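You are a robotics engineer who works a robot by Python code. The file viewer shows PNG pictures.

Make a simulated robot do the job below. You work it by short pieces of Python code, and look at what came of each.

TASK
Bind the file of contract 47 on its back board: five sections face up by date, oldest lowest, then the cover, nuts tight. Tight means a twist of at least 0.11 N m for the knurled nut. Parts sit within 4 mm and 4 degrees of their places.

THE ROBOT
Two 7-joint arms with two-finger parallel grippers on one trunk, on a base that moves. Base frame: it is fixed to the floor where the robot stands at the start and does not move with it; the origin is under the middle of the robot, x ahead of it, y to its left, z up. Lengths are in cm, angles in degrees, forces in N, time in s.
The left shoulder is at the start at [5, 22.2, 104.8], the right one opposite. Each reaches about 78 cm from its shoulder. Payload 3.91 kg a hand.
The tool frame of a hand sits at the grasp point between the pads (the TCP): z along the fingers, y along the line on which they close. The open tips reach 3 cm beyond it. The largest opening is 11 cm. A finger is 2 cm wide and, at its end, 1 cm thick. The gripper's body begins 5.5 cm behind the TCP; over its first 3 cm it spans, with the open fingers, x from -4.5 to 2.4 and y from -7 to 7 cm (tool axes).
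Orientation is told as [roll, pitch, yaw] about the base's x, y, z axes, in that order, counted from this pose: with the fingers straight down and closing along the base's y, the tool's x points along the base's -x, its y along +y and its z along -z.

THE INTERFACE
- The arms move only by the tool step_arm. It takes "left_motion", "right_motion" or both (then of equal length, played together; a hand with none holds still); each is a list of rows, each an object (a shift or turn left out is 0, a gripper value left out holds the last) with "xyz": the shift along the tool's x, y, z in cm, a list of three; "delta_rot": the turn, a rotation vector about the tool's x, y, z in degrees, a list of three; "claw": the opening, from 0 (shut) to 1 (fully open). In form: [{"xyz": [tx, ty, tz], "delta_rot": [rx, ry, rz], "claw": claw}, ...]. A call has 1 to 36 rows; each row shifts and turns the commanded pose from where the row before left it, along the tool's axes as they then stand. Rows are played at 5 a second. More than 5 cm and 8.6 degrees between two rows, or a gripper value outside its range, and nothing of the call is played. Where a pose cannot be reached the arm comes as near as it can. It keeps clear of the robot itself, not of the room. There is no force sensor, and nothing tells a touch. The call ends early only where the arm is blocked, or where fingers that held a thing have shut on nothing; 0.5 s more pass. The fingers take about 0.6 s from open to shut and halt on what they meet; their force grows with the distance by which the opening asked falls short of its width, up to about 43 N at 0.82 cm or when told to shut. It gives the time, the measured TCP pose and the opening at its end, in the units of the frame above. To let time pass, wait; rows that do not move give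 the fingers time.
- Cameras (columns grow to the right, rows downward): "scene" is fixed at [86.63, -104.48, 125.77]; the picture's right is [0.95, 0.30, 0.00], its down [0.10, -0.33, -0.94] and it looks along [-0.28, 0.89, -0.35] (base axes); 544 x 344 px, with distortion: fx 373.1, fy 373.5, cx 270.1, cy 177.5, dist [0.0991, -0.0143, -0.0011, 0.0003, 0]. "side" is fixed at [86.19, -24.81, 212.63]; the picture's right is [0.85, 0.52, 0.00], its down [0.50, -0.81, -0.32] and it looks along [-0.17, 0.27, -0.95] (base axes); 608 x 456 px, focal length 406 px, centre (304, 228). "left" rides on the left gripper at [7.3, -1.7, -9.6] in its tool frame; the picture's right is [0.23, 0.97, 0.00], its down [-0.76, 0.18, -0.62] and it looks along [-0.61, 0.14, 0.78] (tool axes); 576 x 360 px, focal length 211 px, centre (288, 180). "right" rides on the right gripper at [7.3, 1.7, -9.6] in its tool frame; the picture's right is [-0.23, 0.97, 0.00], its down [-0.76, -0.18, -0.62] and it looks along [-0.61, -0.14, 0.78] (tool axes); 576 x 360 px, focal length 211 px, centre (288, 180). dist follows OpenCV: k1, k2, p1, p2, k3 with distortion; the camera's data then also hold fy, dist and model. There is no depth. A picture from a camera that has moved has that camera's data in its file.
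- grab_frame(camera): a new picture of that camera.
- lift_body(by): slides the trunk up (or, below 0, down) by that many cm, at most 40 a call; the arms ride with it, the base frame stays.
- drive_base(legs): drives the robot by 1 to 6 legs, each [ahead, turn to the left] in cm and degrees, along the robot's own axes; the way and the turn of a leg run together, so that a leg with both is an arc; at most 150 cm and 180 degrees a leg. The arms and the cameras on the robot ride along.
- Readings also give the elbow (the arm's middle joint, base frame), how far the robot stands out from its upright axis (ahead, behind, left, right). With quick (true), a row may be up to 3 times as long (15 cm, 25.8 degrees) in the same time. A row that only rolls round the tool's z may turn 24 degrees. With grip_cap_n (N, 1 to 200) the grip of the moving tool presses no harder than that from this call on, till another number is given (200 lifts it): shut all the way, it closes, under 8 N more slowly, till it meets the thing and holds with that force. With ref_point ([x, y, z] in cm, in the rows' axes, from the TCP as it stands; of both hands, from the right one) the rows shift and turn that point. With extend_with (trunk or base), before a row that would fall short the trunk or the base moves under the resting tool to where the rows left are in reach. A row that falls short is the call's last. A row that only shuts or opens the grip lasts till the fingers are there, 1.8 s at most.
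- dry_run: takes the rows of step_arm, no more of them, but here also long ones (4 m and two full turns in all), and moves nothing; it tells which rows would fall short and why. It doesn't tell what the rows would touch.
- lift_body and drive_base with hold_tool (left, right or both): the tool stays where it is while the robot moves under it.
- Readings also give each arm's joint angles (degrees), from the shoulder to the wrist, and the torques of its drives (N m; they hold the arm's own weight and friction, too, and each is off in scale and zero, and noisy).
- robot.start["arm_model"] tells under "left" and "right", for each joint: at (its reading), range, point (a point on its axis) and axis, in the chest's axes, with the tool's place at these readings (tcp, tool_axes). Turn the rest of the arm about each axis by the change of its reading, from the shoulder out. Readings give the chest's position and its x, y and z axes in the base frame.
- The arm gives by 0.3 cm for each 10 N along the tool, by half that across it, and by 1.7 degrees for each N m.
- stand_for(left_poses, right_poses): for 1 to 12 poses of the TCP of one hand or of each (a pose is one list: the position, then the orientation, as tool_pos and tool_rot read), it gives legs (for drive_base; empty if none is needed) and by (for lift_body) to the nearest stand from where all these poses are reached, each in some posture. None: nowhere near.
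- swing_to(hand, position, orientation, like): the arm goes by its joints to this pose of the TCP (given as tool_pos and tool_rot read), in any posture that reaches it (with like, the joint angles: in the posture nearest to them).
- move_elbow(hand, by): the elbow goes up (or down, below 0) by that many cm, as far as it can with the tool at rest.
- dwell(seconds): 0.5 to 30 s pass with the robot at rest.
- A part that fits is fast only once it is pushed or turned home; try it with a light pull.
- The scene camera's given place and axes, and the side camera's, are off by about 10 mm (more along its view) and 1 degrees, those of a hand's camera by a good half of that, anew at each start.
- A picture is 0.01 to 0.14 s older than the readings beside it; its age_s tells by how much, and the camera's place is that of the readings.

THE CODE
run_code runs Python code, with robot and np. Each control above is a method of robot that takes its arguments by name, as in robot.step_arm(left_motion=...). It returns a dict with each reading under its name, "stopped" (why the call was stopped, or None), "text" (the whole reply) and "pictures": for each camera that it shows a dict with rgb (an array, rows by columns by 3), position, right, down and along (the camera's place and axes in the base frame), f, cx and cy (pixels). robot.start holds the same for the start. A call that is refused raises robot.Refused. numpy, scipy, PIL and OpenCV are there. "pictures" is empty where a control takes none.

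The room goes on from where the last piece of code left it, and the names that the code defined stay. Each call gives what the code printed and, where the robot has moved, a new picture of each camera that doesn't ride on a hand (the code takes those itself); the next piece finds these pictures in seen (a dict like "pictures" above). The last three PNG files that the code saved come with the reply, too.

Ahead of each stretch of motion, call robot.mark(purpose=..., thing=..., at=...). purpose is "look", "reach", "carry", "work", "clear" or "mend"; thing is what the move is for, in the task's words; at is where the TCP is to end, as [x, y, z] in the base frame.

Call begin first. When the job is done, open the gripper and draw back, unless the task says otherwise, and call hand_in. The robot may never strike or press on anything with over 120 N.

Request:
begin()

```text
The code runs in /workdir/runs/start0.
time: 0.0
left_tool_pos: [18.82, 28.41, 113.3]
left_tool_rot: [0.0, 0.1, 0.0]
left_opening: 10.98
left_joint angles: [24.1, 122.8, 28.5, 123.0, -30.6, 109.8, -134.2]
left_joint torques: [1.81, 6.02, 2.61, -4.18, 0.06, 0.0, -0.05]
left_elbow: [-0.2, 46.6, 120.96]
right_tool_pos: [33.98, 3.66, 117.11]
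right_tool_rot: [0.1, 0.0, 0.0]
right_opening: 10.99
right_joint angles: [127.3, 2.7, -75.2, 71.7, -56.6, 114.1, -98.6]
right_joint torques: [10.38, 2.73, 4.25, -2.56, 0.01, -0.04, -0.04]
right_elbow: [28.5, -21.88, 123.18]
trunk travel left (down, up): [-29.0, 19.2]
robot x, y, heading: [-0.15, 0.12, -0.1]
stands out: [38.4, 29.3, 54.2, 29.3]
chest position: [0.05, -0.01, 104.89]
chest axes: [[1.0, 0.0, 0.0], [0.0, 1.0, 0.0], [0.0, 0.0, 1.0]]
at 0 s; pictures: scene, side
```

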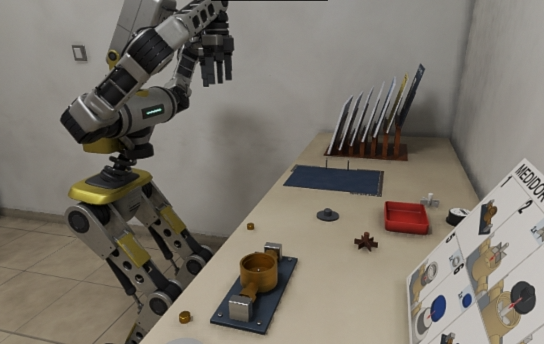

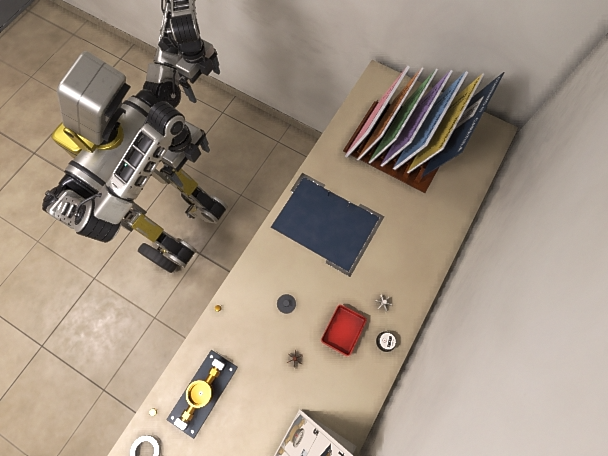

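```python
from PIL import Image
import cv2, json
print(robot.start.keys())
print(robot.start['text'])
print(robot.start['arm_model'])
P=robot.start['pictures']
for k,v in P.items():
    print(k,{a:b for a,b in v.items() if a!='rgb'})
def save(img,name,crop=None,s=1):
    if crop: img=img[crop[1]:crop[3],crop[0]:crop[2]]
    if s!=1: img=cv2.resize(img,None,fx=s,fy=s,interpolation=cv2.INTER_CUBIC)
    Image.fromarray(img).save(name)
save(P['side']['rgb'],'a.png',(250,40,530,300),4)
save(P['scene']['rgb'],'b.png',(230,50,490,270),4)
r=robot.grab_frame(camera='right');l=robot.grab_frame(camera='left')
print(r['text'])
save(np.vstack([l['pictures']['left']['rgb'],r['pictures']['right']['rgb']]),'c.png',None,1.5)
```

```text
dict_keys(['stopped', 'text', 'time', 'left_tool_pos', 'left_tool_rot', 'left_opening', 'left_joint angles', 'left_joint torques', 'left_elbow', 'right_tool_pos', 'right_tool_rot', 'right_opening', 'right_joint angles', 'right_joint torques', 'right_elbow', 'trunk travel left (down, up)', 'robot x, y, heading', 'stands out', 'chest position', 'chest axes', 'pictures', 'arm_model'])
time: 0.0
left_tool_pos: [18.82, 28.41, 113.3]
left_tool_rot: [0.0, 0.1, 0.0]
left_opening: 10.98
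left_joint angles: [24.1, 122.8, 28.5, 123.0, -30.6, 109.8, -134.2]
left_joint torques: [1.81, 6.02, 2.61, -4.18, 0.06, 0.0, -0.05]
left_elbow: [-0.2, 46.6, 120.96]
right_tool_pos: [33.98, 3.66, 117.11]
right_tool_rot: [0.1, 0.0, 0.0]
right_opening: 10.99
right_joint angles: [127.3, 2.7, -75.2, 71.7, -56.6, 114.1, -98.6]
right_joint torques: [10.38, 2.73, 4.25, -2.56, 0.01, -0.04, -0.04]
right_elbow: [28.5, -21.88, 123.18]
trunk travel left (down, up): [-29.0, 19.2]
robot x, y, heading: [-0.15, 0.12, -0.1]
stands out: [38.4, 29.3, 54.2, 29.3]
chest position: [0.05, -0.01, 104.89]
chest axes: [[1.0, 0.0, 0.0], [0.0, 1.0, 0.0], [0.0, 0.0, 1.0]]
{'left': {'at': [24.06, 122.8, 28.48, 123.0, -30.62, 109.84, -134.25], 'range': [[-66.0, 170.0], [-23.0, 147.0], [-147.0, 147.0], [2.0, 144.0], [-164.0, 164.0], [-115.0, 115.0], [-172.0, 172.0]], 'point': [[5.0, 15.78, 0.0], [5.0, 22.22, 0.0], [3.03, 29.73, 4.42], [-0.29, 46.72, 16.17], [6.08, 41.64, 20.9], [18.94, 28.43, 27.52], [18.93, 28.43, 22.02]], 'axis': [[0.0, -1.0, 0.0], [0.9131, 0.0, 0.4076], [0.2208, -0.8406, -0.4946], [0.7366, 0.4761, -0.4804], [-0.6564, 0.6744, -0.3381], [0.7169, 0.6972, -0.0011], [0.0018, -0.0002, 1.0]], 'slides': [False, False, False, False, False, False, False], 'tcp': [18.9, 28.43, 8.52], 'tool_axes': [[-1.0, 0.0008, 0.0018], [0.0008, 1.0, 0.0002], [-0.0018, 0.0002, -1.0]]}, 'right': {'at': [127.33, 2.71, -75.17, 71.72, -56.58, 114.09, -98.61], 'range': [[-66.0, 170.0], [-23.0, 147.0], [-147.0, 147.0], [2.0, 144.0], [-164.0, 164.0], [-115.0, 115.0], [-172.0, 172.0]], 'point': [[5.0, -15.78, 0.0], [5.0, -22.22, 0.0], [12.09, -22.65, 5.41], [28.4, -21.7, 18.49], [31.24, -14.08, 23.27], [33.91, 3.58, 31.29], [33.91, 3.59, 25.79]], 'axis': [[0.0, -1.0, 0.0], [0.6065, 0.0, -0.7951], [0.7942, -0.0474, 0.6058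], [-0.5959, -0.2557, 0.7613], [0.1362, 0.902, 0.4097], [-0.9888, 0.1495, -0.0003], [0.0005, 0.0016, -1.0]], 'slides': [False, False, False, False, False, False, False], 'tcp': [33.92, 3.61, 12.29], 'tool_axes': [[-1.0, -0.0002, -0.0005], [-0.0002, 1.0, 0.0016], [0.0005, 0.0016, -1.0]]}}
scene {'position': array([  86.63, -104.48,  125.77]), 'right': array([0.9538, 0.3004, 0.    ]), 'down': array([ 0.1041, -0.3307, -0.938 ]), 'along': array([-0.2817,  0.8947, -0.3467]), 'f': 373.1, 'cx': 270.1, 'cy': 177.5, 'fy': 373.5, 'dist': array([ 0.0991, -0.0143, -0.0011,  0.0003,  0.    ]), 'model': 'radial', 'age_s': 0.064}
right {'position': array([ 26.72,   5.33, 126.66]), 'right': array([0.227 , 0.9739, 0.0013]), 'down': array([ 0.7617, -0.1784,  0.6228]), 'along': array([ 0.6068, -0.1404, -0.7824]), 'f': 211.3, 'cx': 288.0, 'cy': 180.0, 'age_s': 0.017}
left {'position': array([ 11.63,  26.83, 123.09]), 'right': array([-2.262e-01,  9.741e-01, -9.000e-04]), 'down': array([0.7634, 0.1778, 0.621 ]), 'along': array([ 0.6051,  0.1397, -0.7838]), 'f': 211.3, 'cx': 288.0, 'cy': 180.0, 'age_s': 0.027}
side {'position': array([ 86.19, -24.81, 212.63]), 'right': array([0.8513, 0.5247, 0.    ]), 'down': array([ 0.4966, -0.8057, -0.3229]), 'along': array([-0.1694,  0.2749, -0.9464]), 'f': 405.7, 'cx': 304.0, 'cy': 228.0, 'age_s': 0.102}
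taken
at 0 s; pictures: a.png, b.png, c.png
```

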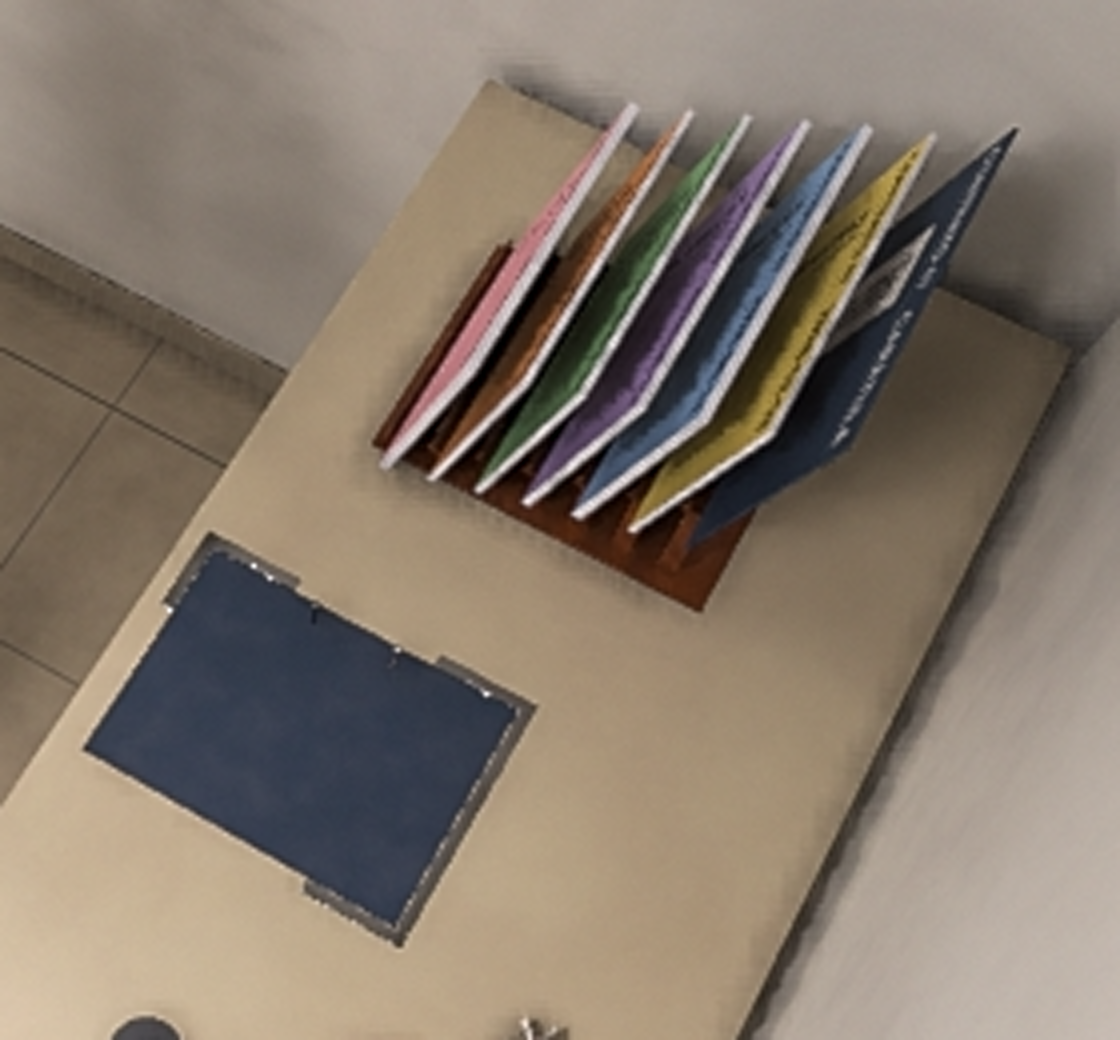

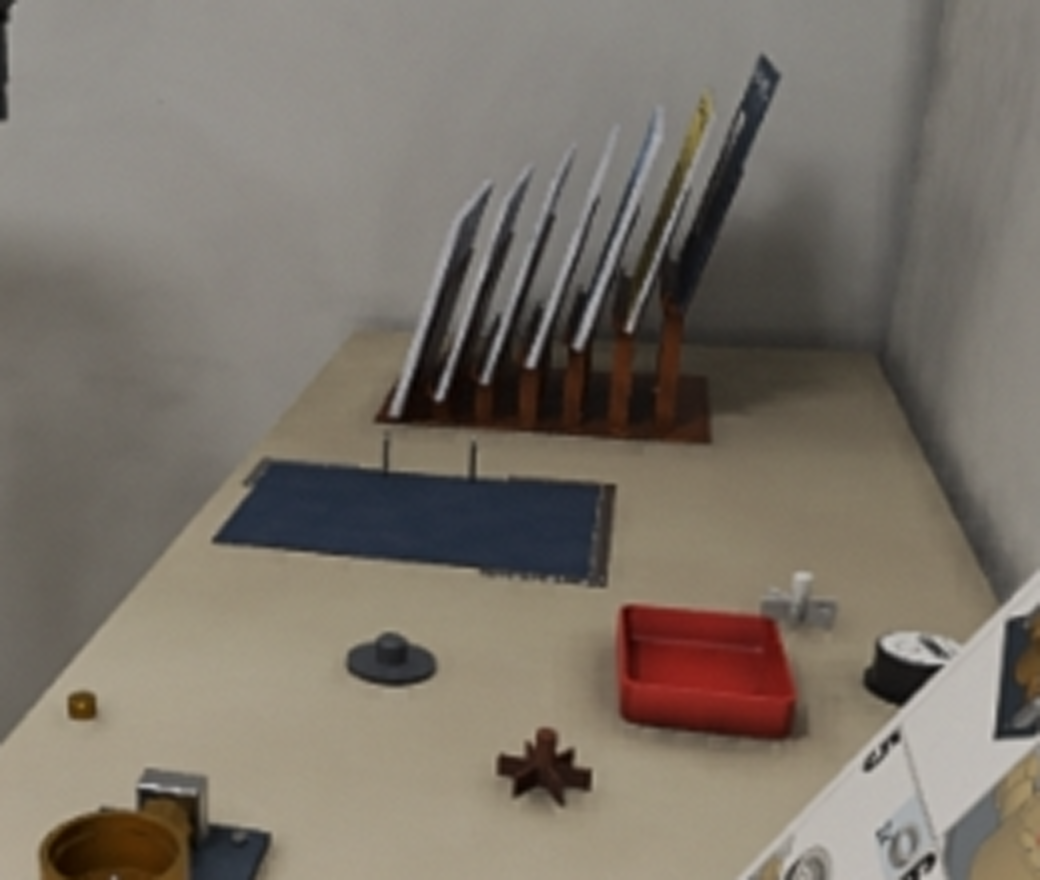

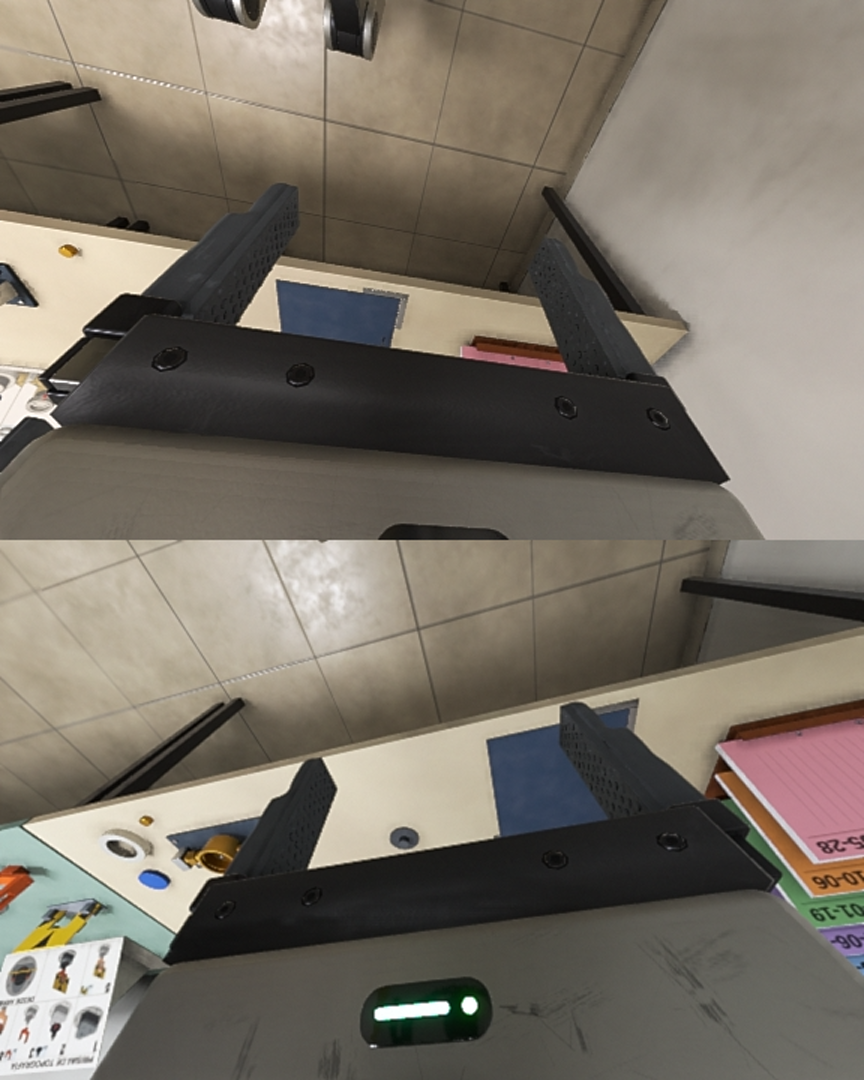

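```python
from scipy.spatial.transform import Rotation as Rot
def ray(c,u,v):
    f=c['f'];fy=c.get('fy',f)
    if 'dist' in c:
        K=np.array([[f,0,c['cx']],[0,fy,c['cy']],[0,0,1]])
        x,y=cv2.undistortPoints(np.array([[[u,v]]],float),K,np.array(c['dist'],float))[0,0]
    else: x,y=(u-c['cx'])/f,(v-c['cy'])/fy
    d=np.array(c['along'])+x*np.array(c['right'])+y*np.array(c['down'])
    return np.array(c['position'],float),d/np.linalg.norm(d)
def proj(c,p):
    p=np.atleast_2d(np.array(p,float))-c['position']
    X=np.c_[p@c['right'],p@c['down'],p@c['along']]
    f=c['f'];fy=c.get('fy',f)
    K=np.array([[f,0,c['cx']],[0,fy,c['cy']],[0,0,1]])
    return cv2.projectPoints(X,np.zeros(3),np.zeros(3),K,np.array(c.get('dist',np.zeros(5)),float))[0][:,0]
def onz(c,u,v,z):
    o,d=ray(c,u,v);return o+d*(z-o[2])/d[2]
def tri(obs):
    A=np.zeros((3,3));b=np.zeros(3);R=[ray(*o) for o in obs]
    for o,d in R:
        M=np.eye(3)-np.outer(d,d);A+=M;b+=M@o
    p=np.linalg.solve(A,b)
    return p,[round(float(np.linalg.norm(np.cross(p-o,d))),2) for o,d in R]
np.set_printoptions(precision=2,suppress=True,linewidth=150)
S0=P['side'];C0=P['scene']
sd=lambda x,y:(S0,250+(x+.5)/4-.5,40+(y+.5)/4-.5)
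sc=lambda x,y:(C0,230+(x+.5)/4-.5,50+(y+.5)/4-.5)
pts={'board near right':((84,748),(213,541)),'frame far right':((402,946),(606,585)),'frame far left':((538,706),(616,485)),'frame near left':((212,533),(264,459)),
'post1 base':((314,622),(386,474)),'post2 base':((391,668),(473,481)),'post1 top':((316,603),(387,432)),'post2 top':((395,650),(473,440)),
'rack near':((372,443),(375,420)),'rack far':((703,612),(711,442)),'table far L near':((490,80),(352,333)),'table far L far':((1072,350),(876,354)),
'pink bot R':((386,465),(396,416)),'pink top R':((476,366),(455,222)),'pink top L':((633,104),(488,181)),
'orange bot':((432,479),(440,400)),'orange topL':((689,112),(530,166)),
'green bot':((479,491),(485,381)),'green topL':((747,116),(573,147)),
'purple bot':((528,502),(531,365)),'purple topL':((806,121),(616,126)),
'blue bot':((578,516),(579,348)),'blue topL':((867,127),(661,108)),
'yellow bot':((633,531),(628,330)),'yellow topL':((934,135),(711,92)),
'cover bot':((690,551),(680,312)),'cover topR':((851,447),(781,73)),'cover topL':((1018,128),(762,54))}
for k,(a,b) in pts.items(): print(k,*tri([sd(*a),sc(*b)]))
print(tri([(S0,218,308),(C0,250.5,226.5)]),tri([(S0,152,412),(C0,184.5,317)]))
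save(S0['rgb'],'a.png',(110,280,310,456),5)
save(C0['rgb'],'b.png',(150,200,330,344),6)
save(r['pictures']['right']['rgb'][::-1,::-1],'c.png',None,2)
```

```text
board near right [54.02  8.27 80.14] [1.6, 1.6]
frame far right [85.76  7.25 80.45] [1.41, 1.41]
frame far left [85.57 31.93 80.35] [1.61, 1.61]
frame near left [52.63 31.59 79.92] [1.67, 1.67]
post1 base [65.08 28.58 80.56] [1.7, 1.7]
post2 base [73.09 28.21 80.77] [1.72, 1.72]
post1 top [65.   28.54 84.68] [1.66, 1.66]
post2 top [72.9  28.26 84.66] [1.62, 1.62]
rack near [60.66 46.96 80.21] [1.9, 1.9]
rack far [93.89 47.37 80.5 ] [1.66, 1.66]
table far L near [50.03 89.84 79.06] [2.02, 2.02]
table far L far [112.27  89.96  80.18] [2.32, 2.32]
pink bot R [63.12 45.01 81.41] [1.9, 1.9]
pink top R [ 68.1   45.76 101.32] [1.41, 1.41]
pink top L [ 67.68  74.73 101.42] [1.91, 1.91]
orange bot [67.61 44.8  83.51] [1.8, 1.8]
orange topL [ 72.24  74.85 103.18] [1.86, 1.86]
green bot [71.99 44.65 85.86] [1.75, 1.75]
green topL [ 76.7   74.99 105.32] [1.85, 1.85]
purple bot [76.3  44.87 87.75] [1.73, 1.73]
purple topL [ 81.06  74.83 107.64] [1.81, 1.81]
blue bot [80.67 44.77 89.77] [1.72, 1.72]
blue topL [ 85.46  74.96 109.56] [1.83, 1.83]
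yellow bot [85.13 44.77 91.79] [1.55, 1.55]
yellow topL [ 90.22  75.36 111.19] [1.91, 1.91]
cover bot [89.72 44.39 93.85] [1.37, 1.37]
cover topR [ 95.22  44.64 115.24] [1.43, 1.43]
cover topL [ 94.91  75.42 114.99] [1.69, 1.69]
(array([ 54.59, -23.88,  80.62]), [1.32, 1.32]) (array([ 55.69, -58.91,  81.11]), [1.19, 1.19])
at 0 s; pictures: a.png, b.png, c.png
```

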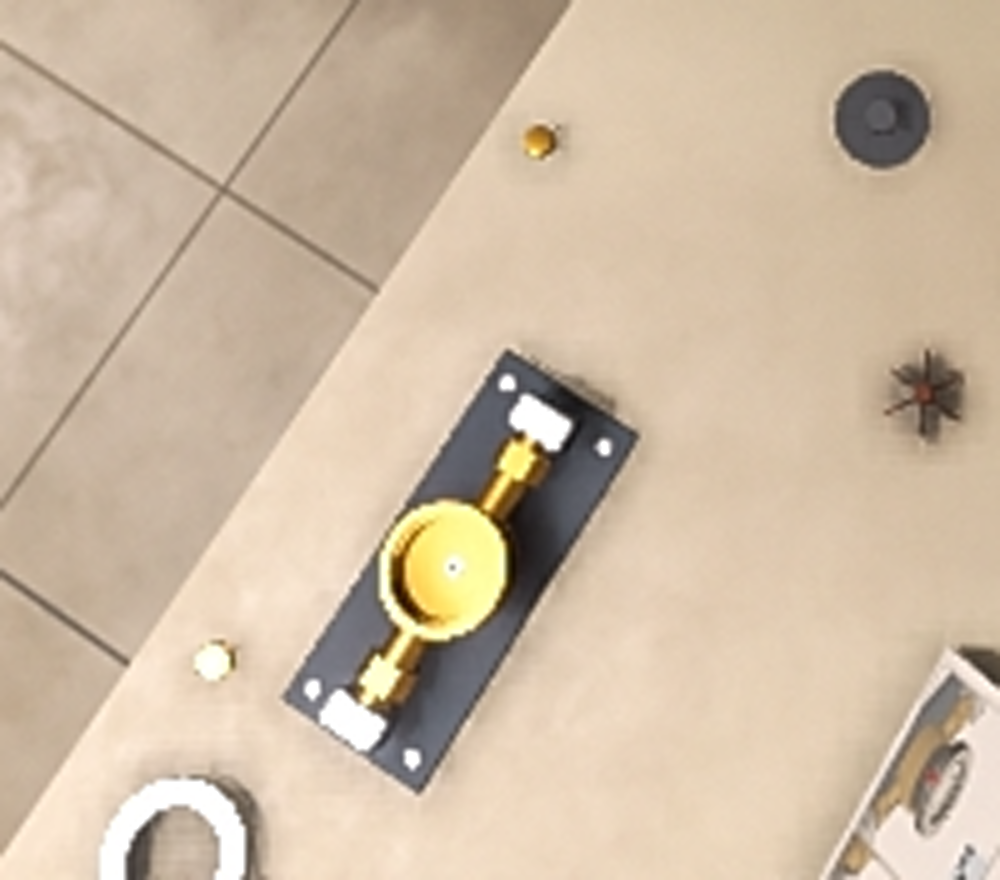

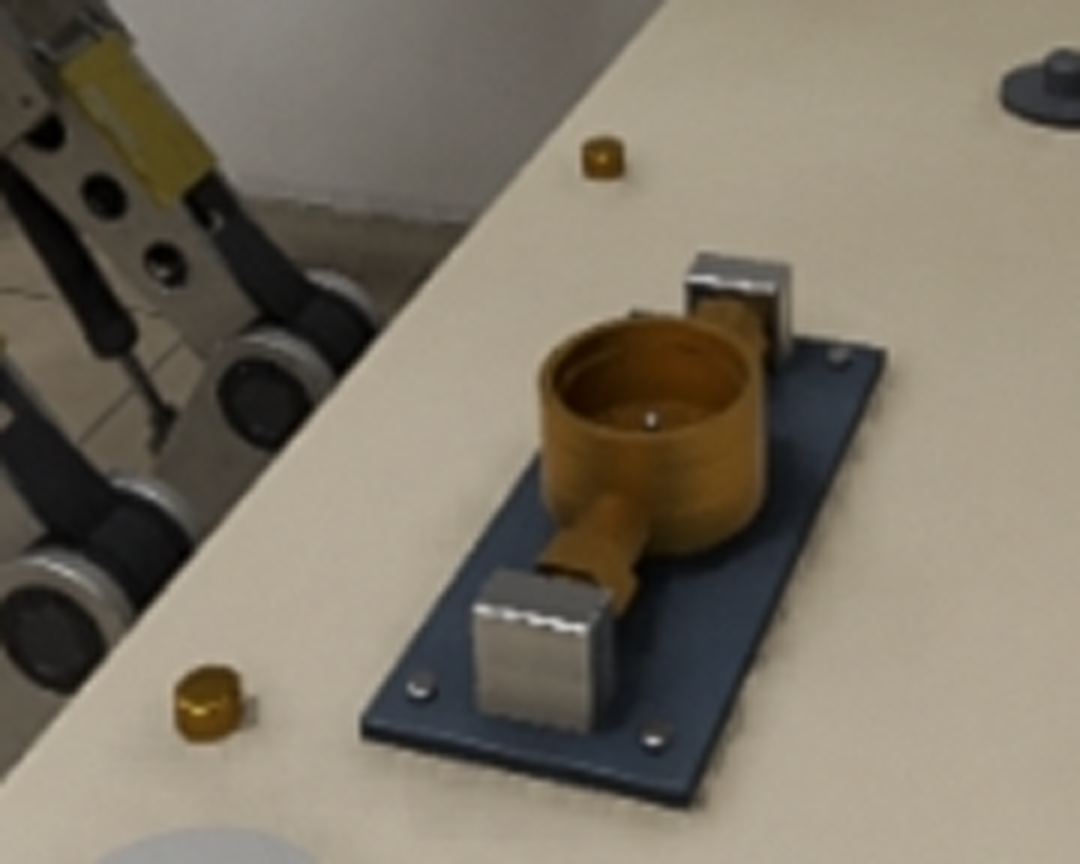

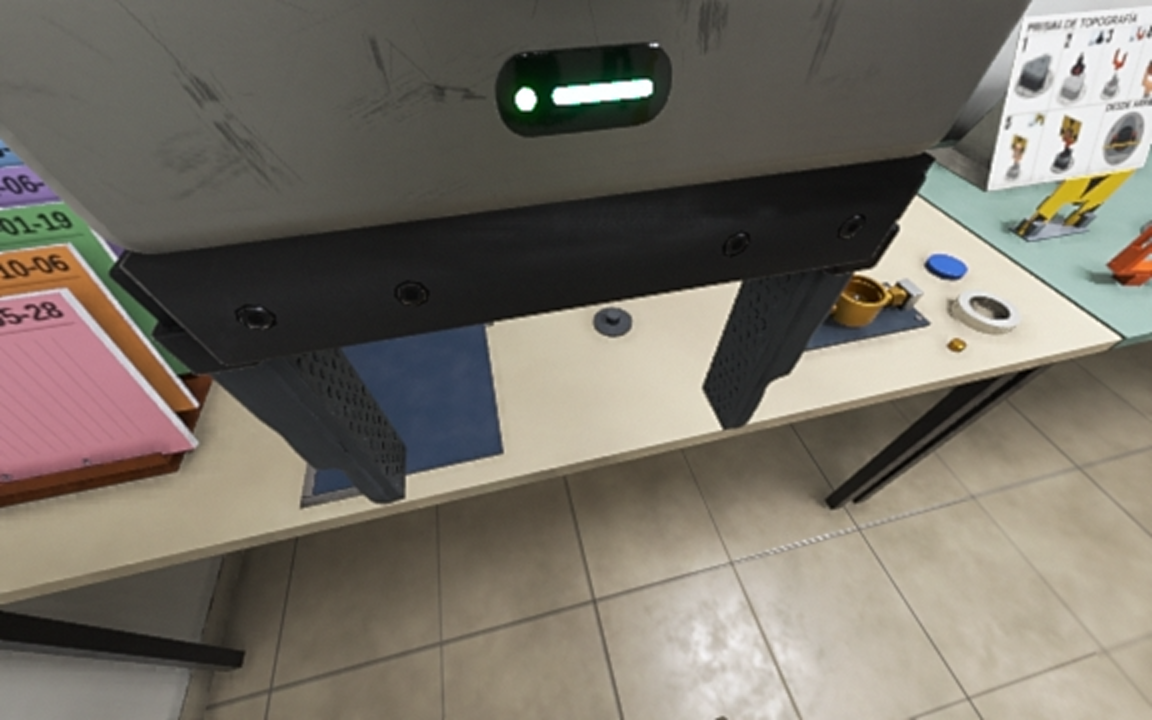

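```python
save(C0['rgb'],'a.png',(40,0,280,344),3)
save(S0['rgb'],'b.png',(30,0,290,300),4)
for uv in [(372.5,60),(320,137),(290,181),(250,240),(200,316),(110,450)]:
    print('side edge',onz(S0,*uv,80))
for uv in [(318,133),(230,236),(160,320)]:
    print('scene edge',onz(C0,*uv,80))
R0=r['pictures']['right'];L0=l['pictures']['left']
for xy in [(0,597),(400,503),(800,412),(1120,337),(503,453),(301,507),(957,345)]:
    print('R',xy,onz(R0,575-xy[0]/2,359-xy[1]/2,80))
print(onz(S0,180,250,7),onz(S0,147,255,5),onz(S0,212,208,7),onz(S0,160,228,45))
save(L0['rgb'][::-1,::-1],'c.png',None,2)
```

```text
side edge [48.44 88.96 80.  ]
side edge [48.67 47.47 80.  ]
side edge [48.79 26.28 80.  ]
side edge [49.    0.33 80.  ]
side edge [ 49.67 -29.29  80.  ]
side edge [ 50.2  -74.04  80.  ]
scene edge [53.18 84.63 80.  ]
scene edge [ 52.51 -29.23  80.  ]
scene edge [ 52.6 -59.6  80. ]
R (0, 597) [46.67 58.19 80.  ]
R (400, 503) [47.29 20.41 80.  ]
R (800, 412) [ 47.71 -29.2   80.  ]
R (1120, 337) [ 48.49 -81.87  80.  ]
R (503, 453) [50.69  8.53 80.  ]
R (301, 507) [49.32 31.04 80.  ]
R (957, 345) [ 52.63 -57.45  80.  ]
[ 0.29 -9.7   7.  ] [-13.73 -20.9    5.  ] [ 0.68 18.42  7.  ] [ 2.67 -9.11 45.  ]
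at 0 s; pictures: a.png, b.png, c.png
```

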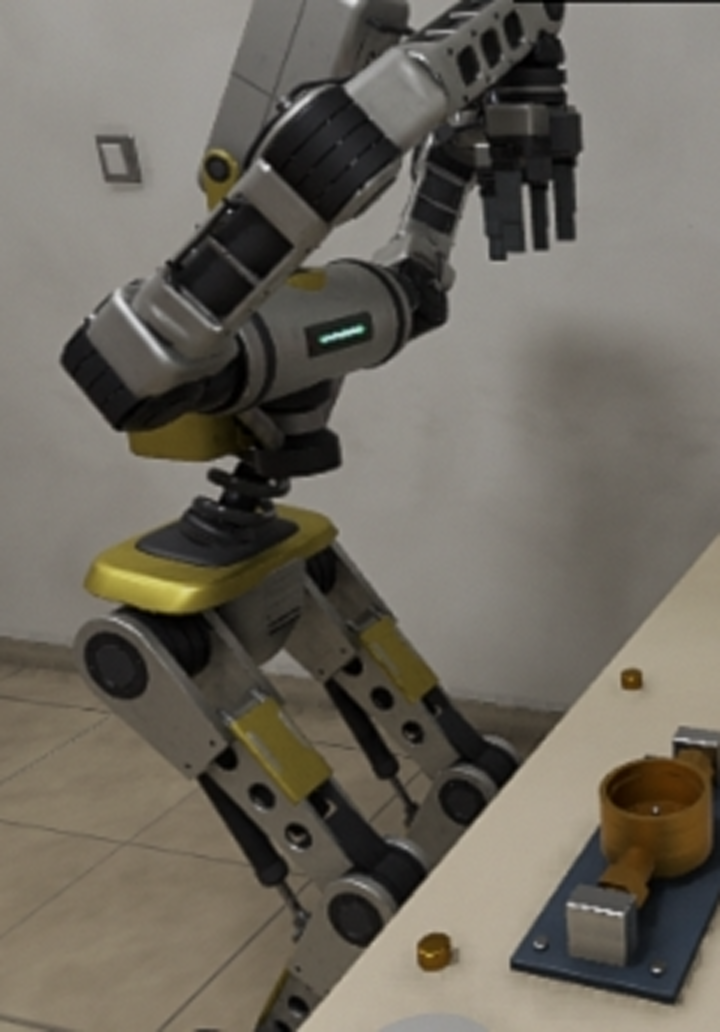

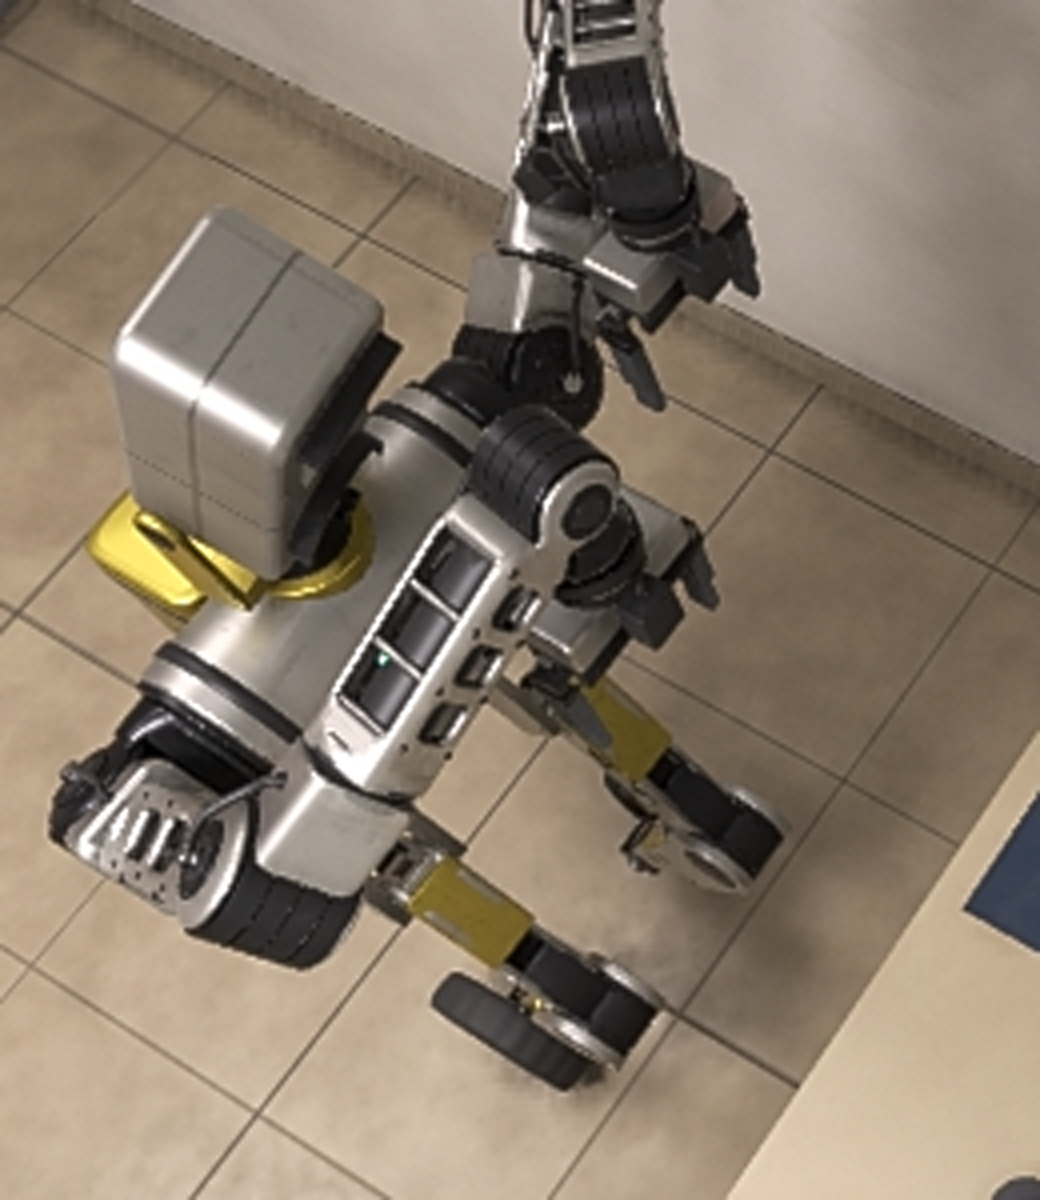

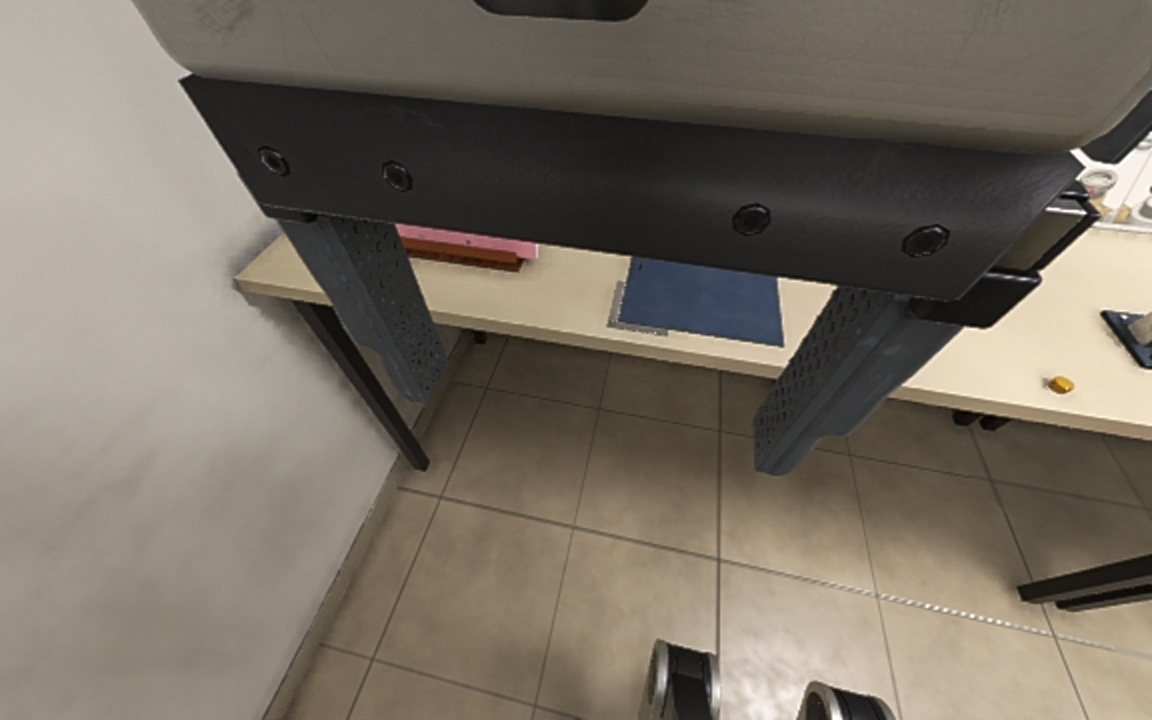

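```python
from scipy.optimize import least_squares
def adj(c,p):
    # correction in the camera's own axes: shift (cm), turn (deg)
    M=np.c_[c['right'],c['down'],c['along']];u,_,vt=np.linalg.svd(M);M=u@vt
    M2=M@Rot.from_rotvec(np.radians(p[3:6])).as_matrix()
    d=dict(c);d['position']=np.array(c['position'])+M@p[:3];d['right'],d['down'],d['along']=M2.T
    return d
def pj(c,p):
    p=np.array(p,float)-c['position'];z=p@c['along'];x=p@c['right']/z;y=p@c['down']/z
    if 'dist' in c:
        k1,k2,p1,p2,k3=c['dist'];r2=x*x+y*y;k=1+k1*r2+k2*r2*r2
        x,y=x*k+2*p1*x*y+p2*(r2+2*x*x),y*k+p1*(r2+2*y*y)+2*p2*x*y
    return np.stack([c['cx']+c['f']*x,c['cy']+c.get('fy',c['f'])*y],-1)
OBS=[]
for k,(a,b) in pts.items():
    OBS.append((k,'side',)+sd(*a));OBS.append((k,'scene',)+sc(*b))
OBS+=[('nut1','side',S0,217.5,307.8),('nut1','scene',C0,250.2,225.9),('nut2','side',S0,152.3,411.8),('nut2','scene',C0,184.5,317)]
fl=lambda x,y:(575-((x+.5)/2-.5),359-((y+.5)/2-.5))
for k,xy in {'board near right':(503,453),'frame near left':(301,507),'nut2':(957,345),'rack near':(180,468),'pink bot R':(198,447),'pink top R':(67,289),'orange bot':(198,408),'disc':(613,322)}.items(): OBS.append((k,'right',R0)+fl(*xy))
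for k,xy in {'board near right':(783,346),'frame near left':(609,326),'nut1':(1061,384),'rack near':(520,270),'table far L near':(235,279),'pink bot R':(537,259),'post1 base':(641,271)}.items(): OBS.append((k,'left',L0)+fl(*xy))
OBS+=[('disc','side',S0,286.2,303.4),('disc','scene',)+sc(391,661)]
cams=['scene','side','left','right']
def BA(OBS,level=[],verbose=True):
    names=sorted({o[0] for o in OBS});ix={n:i for i,n in enumerate(names)}
    X0=np.array([tri([o[2:5] for o in OBS if o[0]==n])[0] for n in names])
    sig=np.array([[.7,.7,1.4,.7,.7,.7]]*2+[[.4,.4,.7,.4,.4,.4]]*2)
    def res(x):
        cp=x[:24].reshape(4,6);X=x[24:].reshape(-1,3);out=[(cp/sig).ravel()];cache={}
        for o in OBS:
            if id(o[2]) not in cache: cache[id(o[2])]=adj(o[2],cp[cams.index(o[1])])
            out.append((pj(cache[id(o[2])],X[ix[o[0]]])-o[3:5])/(o[5] if len(o)>5 else .6))
        if level:
            z=np.array([X[ix[n],2]-h for n,h in level]);out.append((z-z.mean())/.15)
        return np.concatenate(out)
    s=least_squares(res,np.r_[np.zeros(24),X0.ravel()],loss='soft_l1')
    cp=s.x[:24].reshape(4,6);X=s.x[24:].reshape(-1,3)
    if verbose:
        print(cp,s.cost)
        for n in names: print(n,X[ix[n]])
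    return dict(zip(cams,cp)),dict(zip(names,X))
LV=[('board near right',.3),('frame near left',.3),('frame far left',.3),('frame far right',.3),('table far L near',0),('table far L far',0),('nut1',.7),('nut2',.7),('rack near',.4),('rack far',.4)]
CP,XP=BA(OBS,LV)
AM=robot.start['arm_model']
def fk(h,q):
    m=AM[h];R=np.eye(3);t=np.zeros(3);Ps=[];As=[]
    for i in range(7):
        a=np.array(m['axis'][i]);a=a/np.linalg.norm(a);p=np.array(m['point'][i])
        Ps.append(R@p+t);As.append(R@a)
        Ri=Rot.from_rotvec(a*np.radians(q[i]-m['at'][i])).as_matrix()
        t=t+R@(p-Ri@p);R=R@Ri
    return R@np.array(m['tcp'])+t,R@np.array(m['tool_axes']).T,np.array(Ps),np.array(As)
for h in AM:
    p,R,Ps,As=fk(h,[0,0,0,0,0,0,0]);print(h,p,R,Ps,As,sep='\n')
    p,R,Ps,As=fk(h,[0,0,0,90,0,0,0]);print(h,p,R,sep='\n')
```

```text
[[-0.15  0.1   0.49  0.36 -1.18  0.57]
 [ 0.14  0.38  1.49  0.23  0.08  0.11]
 [ 0.37 -0.05  0.22  0.01  0.08  0.21]
 [-0.26  0.26 -0.53 -1.75  0.59  0.09]] 19.897443221993882
blue bot [79.09 44.72 89.78]
blue topL [ 83.83  74.5  109.53]
board near right [52.67  8.6  80.24]
cover bot [88.19 44.33 93.79]
cover topL [ 93.27  74.95 114.85]
cover topR [ 93.78  44.42 115.07]
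disc [ 71.19 -10.78  80.48]
frame far left [83.96 32.1  80.28]
frame far right [84.32  7.65 80.28]
frame near left [51.13 31.64 80.24]
green bot [70.43 44.58 85.95]
green topL [ 75.1   74.53 105.38]
nut1 [ 53.36 -23.47  80.72]
nut2 [ 54.69 -58.23  80.7 ]
orange bot [65.93 45.   83.35]
orange topL [ 70.65  74.39 103.28]
pink bot R [61.44 44.86 81.38]
pink top L [ 66.1   74.26 101.57]
pink top R [ 67.02  45.08 101.65]
post1 base [63.51 28.78 80.42]
post1 top [63.56 28.57 84.78]
post2 base [71.56 28.35 80.79]
post2 top [71.42 28.35 84.7 ]
purple bot [74.72 44.82 87.79]
purple topL [ 79.46  74.37 107.66]
rack far [92.13 47.47 80.38]
rack near [59.27 46.76 80.46]
table far L far [110.06  89.89  79.98]
table far L near [48.37 89.   79.91]
yellow bot [83.56 44.72 91.76]
yellow topL [ 88.52  74.9  111.12]
left
[  4.99  22.21 -77.56]
[[-1.  0. -0.]
 [ 0.  1. -0.]
 [ 0. -0. -1.]]
[[  5.    15.78   0.  ]
 [  5.    22.22   0.  ]
 [  5.    22.22  -8.93]
 [  7.    22.22 -29.76]
 [  5.    22.22 -38.97]
 [  5.    22.21 -58.56]
 [  5.    22.21 -64.06]]
[[ 0. -1.  0.]
 [ 1.  0. -0.]
 [ 0.  0.  1.]
 [-0. -1.  0.]
 [ 0.  0.  1.]
 [-0. -1.  0.]
 [ 0.  0.  1.]]
left
[ 54.8   22.21 -31.77]
[[-0.  0.  1.]
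 [-0.  1. -0.]
 [-1. -0. -0.]]
right
[  5.02 -22.23 -77.56]
[[-1. -0.  0.]
 [-0.  1. -0.]
 [-0. -0. -1.]]
[[  5.   -15.78   0.  ]
 [  5.   -22.22   0.  ]
 [  5.   -22.23  -8.93]
 [  7.01 -22.23 -29.76]
 [  5.01 -22.22 -38.98]
 [  5.02 -22.22 -58.56]
 [  5.02 -22.23 -64.06]]
[[ 0. -1.  0.]
 [-1.  0. -0.]
 [ 0. -0. -1.]
 [-0. -1.  0.]
 [ 0. -0. -1.]
 [ 0. -1.  0.]
 [ 0. -0. -1.]]
right
[ 54.81 -22.23 -31.75]
[[ 0.  0.  1.]
 [-0.  1. -0.]
 [-1. -0.  0.]]
at 0 s; pictures: none, as the robot has not moved
```

```python
def RX(a):a=np.radians(a);c,s=np.cos(a),np.sin(a);return np.array([[1,0,0],[0,c,-s],[0,s,c]])
def RY(a):a=np.radians(a);c,s=np.cos(a),np.sin(a);return np.array([[c,0,s],[0,1,0],[-s,0,c]])
def RZ(a):a=np.radians(a);c,s=np.cos(a),np.sin(a);return np.array([[c,-s,0],[s,c,0],[0,0,1]])
RNG=np.array(AM['left']['range'])
q4g=np.linspace(7.9,160,400);wl=np.array([np.array([2,0,-29.76])+RY(-a)@np.array([-2,0,-28.8]) for a in q4g]);dg=np.linalg.norm(wl,axis=1)
def ik_all(h,p,R,st,n=72):
    bx,by,hd,cz=st;B=RZ(hd);o=np.array([bx,by,cz]);sg=1 if h=='left' else -1
    pl=B.T@(np.array(p)-o);Rl=B.T@R;S=np.array([5,22.22*sg,0]);W=pl-19*Rl[:,2]-S;d=np.linalg.norm(W)
    if d>dg[0] or d<dg[-1]: return None
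    q4=np.interp(-d,-dg,q4g);w=np.array([2,0,-29.76])+RY(-q4)@np.array([-2,0,-28.8])
    a=w/np.linalg.norm(w);b=W/d;ax=np.cross(a,b);R0_=Rot.from_rotvec(ax/(np.linalg.norm(ax)+1e-12)*np.arctan2(np.linalg.norm(ax),a@b))
    Rs=Rot.from_rotvec(np.outer(np.linspace(0,2*np.pi,n,endpoint=False),b))*R0_
    e=Rs.as_euler('YXZ',degrees=True);q1=np.c_[-e[:,0],sg*e[:,1],sg*e[:,2]]
    wr=lambda x:(x+180)%360-180
    q1b=wr(np.c_[q1[:,0]+180,180-q1[:,1],q1[:,2]+180])
    Rw=(Rs*Rot.from_matrix(RY(-q4))).inv()*Rot.from_matrix(Rl@np.diag([-1,1,-1]))
    e=Rw.as_euler('ZYZ',degrees=True);q5=np.c_[sg*e[:,0],-e[:,1],sg*e[:,2]];q5b=wr(np.c_[q5[:,0]+180,-q5[:,1],q5[:,2]+180])
    E=(Rs.apply([2,0,-29.76])+S)
    Q=np.vstack([np.c_[a_,np.full(n,q4),b_] for a_ in(q1,q1b) for b_ in (q5,q5b)]);El=np.tile(E,(4,1))
    m=np.minimum(Q-RNG[:,0],RNG[:,1]-Q).min(1)
    return Q,m,El@B.T+o,El
def frame(x,z):
    z=np.array(z,float);z/=np.linalg.norm(z);x=np.array(x,float);x-=z*(x@z);x/=np.linalg.norm(x);return np.c_[x,np.cross(z,x),z]
LEAN=14;UP=np.array([np.sin(np.radians(LEAN)),0,np.cos(np.radians(LEAN))])
Rr=frame(UP,[0,1,0]);Rp=frame([0,-1,0],[1,0,0])
def slotp(i,h=11): return np.array([61.5+4.42*i,45.7,81.5+2.05*i])+h*UP
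poses=[(slotp(0),Rr),(slotp(6),Rr),(slotp(0)+[0,-31,0]+6*UP,Rr),(slotp(6)+[0,-31,0]+2*UP,Rr),(np.array([53.7,18.5,82.]),Rp),(np.array([53.7,18.5,88.]),Rp)]
def best(h,p,R,st):
    s=ik_all(h,p,R,st,36)
    if s is None: return -99,None,None
    Q,m,E,El=s;sg=1 if h=='left' else -1
    ok=(El[:,1]*sg>24)|(El[:,0]>22)
    ok&=(E[:,2]>90)|(E[:,0]<40)
    m=np.where(ok,m,-99);i=m.argmax();return m[i],Q[i],E[i]
import warnings;warnings.filterwarnings('ignore')
out=[]
for hd in [30,45,60,75,90]:
  for sx in [40,44,48]:
    for sy in [-15,-10,-5,0,5]:
      for cz in [105,112,119]:
        b=np.array([sx,sy,0])-RZ(hd)@[5,-22.2,0];st=(b[0],b[1],hd,cz)
        ms=[best('right',p,R,st)[0] for p,R in poses]
        Wl=RZ(hd).T@(np.array([34.7,18.5,88])-[b[0],b[1],cz])
        out.append((min(ms),hd,sx,sy,cz,b[:2].round(1),np.round(ms),Wl.round()))
out.sort(key=lambda t:-t[0])
for hd in [30,45,60,75,90]:
    for o in [o for o in out if o[1]==hd][:6]: print(o)
```

```text
(np.float64(27.516882727440645), 30, 40, 5, 119, array([24.6, 21.7]), array([48., 33., 28., 44., 32., 28.]), array([  7.,  -8., -31.]))
(np.float64(21.138056995047194), 30, 44, 5, 119, array([28.6, 21.7]), array([42., 54., 21., 51., 29., 27.]), array([  4.,  -6., -31.]))
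(np.float64(18.6206303921887), 30, 44, 0, 119, array([28.6, 16.7]), array([50., 43., 19., 58., 24., 30.]), array([  6.,  -2., -31.]))
(np.float64(16.488532572963166), 30, 40, 0, 112, array([24.6, 16.7]), array([45., 26., 16., 53., 31., 19.]), array([ 10.,  -4., -24.]))
(np.float64(15.22632468658847), 30, 48, 5, 119, array([32.6, 21.7]), array([37., 60., 15., 57., 26., 24.]), array([  0.,  -4., -31.]))
(np.float64(13.253532564509555), 30, 40, 5, 112, array([24.6, 21.7]), array([37., 43., 19., 46., 25., 13.]), array([  7.,  -8., -24.]))
(np.float64(27.51540979766979), 45, 40, 5, 119, array([20.8, 17.2]), array([48., 33., 28., 44., 30., 28.]), array([ 11.,  -9., -31.]))
(np.float64(21.133652160704173), 45, 44, 5, 119, array([24.8, 17.2]), array([42., 54., 21., 51., 22., 27.]), array([  8.,  -6., -31.]))
(np.float64(16.481449007592275), 45, 40, 0, 112, array([20.8, 12.2]), array([45., 26., 16., 53., 23., 19.]), array([ 14.,  -5., -24.]))
(np.float64(15.222960146697176), 45, 48, 5, 119, array([28.8, 17.2]), array([37., 69., 15., 51., 18., 16.]), array([  5.,  -3., -31.]))
(np.float64(13.839372950138795), 45, 44, 0, 119, array([24.8, 12.2]), array([50., 43., 19., 58., 14., 20.]), array([ 12.,  -3., -31.]))
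(np.float64(13.251872078710477), 45, 40, 5, 112, array([20.8, 17.2]), array([37., 43., 19., 46., 25., 13.]), array([ 11.,  -9., -24.]))
(np.float64(22.06317924703349), 60, 40, 5, 119, array([18.3, 11.8]), array([48., 33., 28., 42., 23., 22.]), array([ 14., -11., -31.]))
(np.float64(16.476574494508128), 60, 40, 0, 112, array([18.3,  6.8]), array([45., 26., 16., 50., 21., 19.]), array([ 18.,  -8., -24.]))
(np.float64(13.248775715296063), 60, 40, 5, 112, array([18.3, 11.8]), array([37., 43., 19., 45., 22., 13.]), array([ 14., -11., -24.]))
(np.float64(11.121331578457571), 60, 44, 5, 119, array([22.3, 11.8]), array([42., 55., 21., 45., 11., 17.]), array([ 12.,  -7., -31.]))
(np.float64(9.258593386488883), 60, 44, 0, 119, array([22.3,  6.8]), array([50., 43., 19., 49., 11.,  9.]), array([ 16.,  -5., -31.]))
(np.float64(8.059258853643854), 60, 40, 0, 105, array([18.3,  6.8]), array([37., 31., 11., 50., 18.,  8.]), array([ 18.,  -8., -17.]))
(np.float64(11.37707067369928), 75, 40, 5, 119, array([17.3,  5.9]), array([48., 33., 28., 34., 13., 11.]), array([ 17., -14., -31.]))
(np.float64(6.6775527381880835), 75, 44, 5, 119, array([21.3,  5.9]), array([42., 55., 21., 36.,  9.,  7.]), array([ 16., -10., -31.]))
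(np.float64(1.7671225624515756), 75, 44, 0, 119, array([21.3,  0.9]), array([50., 43., 19., 41.,  2.,  8.]), array([ 20.,  -8., -31.]))
(np.float64(0.9164977570622455), 75, 40, 5, 105, array([17.3,  5.9]), array([29., 46.,  9., 33., 11.,  1.]), array([ 17., -14., -17.]))
(np.float64(-3.7002704132962663), 75, 48, 5, 105, array([25.3,  5.9]), array([17., 65., -2., 25., -4.,  4.]), array([ 15.,  -6., -17.]))
(np.float64(-4.478370173074438), 75, 48, -10, 105, array([25.3, -9.1]), array([48., 39., -4., 51., -3., -2.]), array([ 29.,  -2., -17.]))
(np.float64(2.868830802035802), 90, 40, 5, 119, array([17.8,  0. ]), array([48., 33., 16., 29.,  3., 10.]), array([ 18., -17., -31.]))
(np.float64(-1.8696028371226134), 90, 44, 0, 119, array([21.8, -5. ]), array([50., 43., 19., 36.,  0., -2.]), array([ 24., -13., -31.]))
(np.float64(-3.6644944616553374), 90, 44, 5, 119, array([21.8,  0. ]), array([42., 55., 13., 33., -2., -4.]), array([ 18., -13., -31.]))
(np.float64(-3.976186994057997), 90, 48, 5, 105, array([25.8,  0. ]), array([17., 65., -2., 14., -4.,  0.]), array([ 18.,  -9., -17.]))
(np.float64(-4.432949600233854), 90, 44, 5, 105, array([21.8,  0. ]), array([23., 63.,  6., 24., -4., -3.]), array([ 18., -13., -17.]))
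(np.float64(-5.1013366476472015), 90, 48, -10, 105, array([ 25.8, -15. ]), array([48., 39., -4., 33., -5., -4.]), array([ 34.,  -9., -17.]))
at 0 s; pictures: none, as the robot has not moved
```

```python
Cc=adj(C0,CP['scene']);Sc=adj(S0,CP['side'])
def sym(a,b):
    f=lambda v:np.r_[pj(Cc,[v[0],-v[1],v[2]])-[40+a[0]/3,a[1]/3],pj(Cc,[v[0],v[1],v[2]])-[40+b[0]/3,b[1]/3]]
    s=least_squares(f,[0,15,80]);return s.x,s.fun
print('hip front',sym((190,612),(338,540)),'knee',sym((400,870),(500,770)))
def ony(c,u,v,y):
    o,d=ray(c,u,v);return o+d*(y-o[1])/d[1]
print(ony(Cc,40+84/3,585/3,-19),ony(Cc,40+113/3,660/3,-19),ony(Cc,40+340/3,455/3,0),ony(Cc,40+350/3,330/3,0))
print('wall',onz(Sc,250,105,0),onz(Sc,315,140,0),onz(Sc,150,55,0))
print(robot.stand_for(right_poses=[list(p)+list(Rot.from_matrix(R@np.diag([-1,1,-1])).as_euler('xyz',degrees=True)) for p,R in poses])['text'])
ST=robot.start
def pose(h,s=None):
    s=s or ST
    return np.array(s[h+'_tool_pos'],float),Rot.from_euler('xyz',s[h+'_tool_rot'],degrees=True).as_matrix()@np.diag([-1,1,-1])
def torows(p,R,W):
    rows=[]
    for w in W:
        row={'xyz':[float(v) for v in R.T@(w[0]-p)],'delta_rot':[float(v) for v in Rot.from_matrix(R.T@w[1]).as_rotvec(degrees=True)]}
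        if len(w)>2 and w[2] is not None: row['claw']=float(np.clip(w[2]/11,0,1))
        rows.append(row);p,R=np.array(w[0],float),w[1]
    return rows
def virt(W,st):
    B=RZ(st[2]);return [(B.T@(np.array(w[0])-[st[0],st[1],st[3]-104.8]),B.T@w[1]) for w in W]
def stand(sx,sy,hd,cz):
    b=np.array([sx,sy,0])-RZ(hd)@[5,-22.2,0];return (b[0],b[1],hd,cz)
st=stand(40,19,35,118);print(st)
for p,R in poses: print(best('right',p,R,st))
W=[(slotp(3)+[0,-8,0],Rr),(slotp(3),Rr),(slotp(3)+[0,-31,0]+6*UP,Rr),(np.array([56,16,95.]),Rp),(np.array([53.7,18.5,82.]),Rp)]
d=robot.dry_run(right_motion=torows(*pose('right'),virt(W,st)));print(d)
```

```text
hip front (array([-2.44, 13.02, 75.29]), array([ 0.55,  1.01, -0.66, -1.21])) knee (array([19.37, 11.46, 45.17]), array([ 0.77,  0.7 , -0.89, -0.81]))
[ -9.53 -19.    80.46] [ -7.83 -19.    71.99] [ 9.42 -0.   90.86] [ 12.8    0.   105.04]
wall [-21.92  88.51   0.  ] [24.83 88.32  0.  ] [-98.28  86.4   -0.  ]
legs: [[0.0, -18.4], [23.72, 0.0], [0.0, 108.4]]
by: 0.0
(np.float64(23.17084289156182), np.float64(34.31729320146039), 35, 118)
(np.float64(32.2961773333124), array([  60.48,   65.29, -110.95,  111.7 , -115.36,  -37.37,    6.12]), array([ 64.86,   4.33, 110.41]))
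(np.float64(56.6871669575598), array([ 65.95,  53.67, -75.59,  58.69,   0.04,  51.78, -90.97]), array([ 67.63,  10.45, 110.63]))
(np.float64(31.59050865704245), array([  58.66,  110.43, -115.41,  101.99,   20.65,   77.13, -134.01]), array([ 49.92,  -8.89, 121.79]))
(np.float64(17.34020830661825), array([ 58.74,  72.88, -71.65,  32.09,   3.42,  97.66, -89.81]), array([ 63.68,   1.52, 113.05]))
(np.float64(20.44974354332806), array([-45.55,  36.91, -40.59, 111.2 , -98.51, -92.32,  33.95]), array([36.16, -4.26, 99.7 ]))
(np.float64(13.456542644418825), array([-52.54,  41.18, -38.03, 125.3 , -99.83, -92.73,  26.6 ]), array([ 36.41,  -6.33, 102.63]))
{'stopped': None, 'text': "right hand would fall short: row 5 (row 5: the arm would meet the robot's body; short by 1.2 cm and 0.0 degrees; the last pose is in reach with the trunk moved by -5.0 cm; with extend_with the robot looks for a place from which the rows are in reach)", 'right hand would fall short': "row 5 (row 5: the arm would meet the robot's body; short by 1.2 cm and 0.0 degrees; the last pose is in reach with the trunk moved by -5.0 cm; with extend_with the robot looks for a place from which the rows are in reach)", 'pictures': {}}
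at 0 s; pictures: scene, side
```

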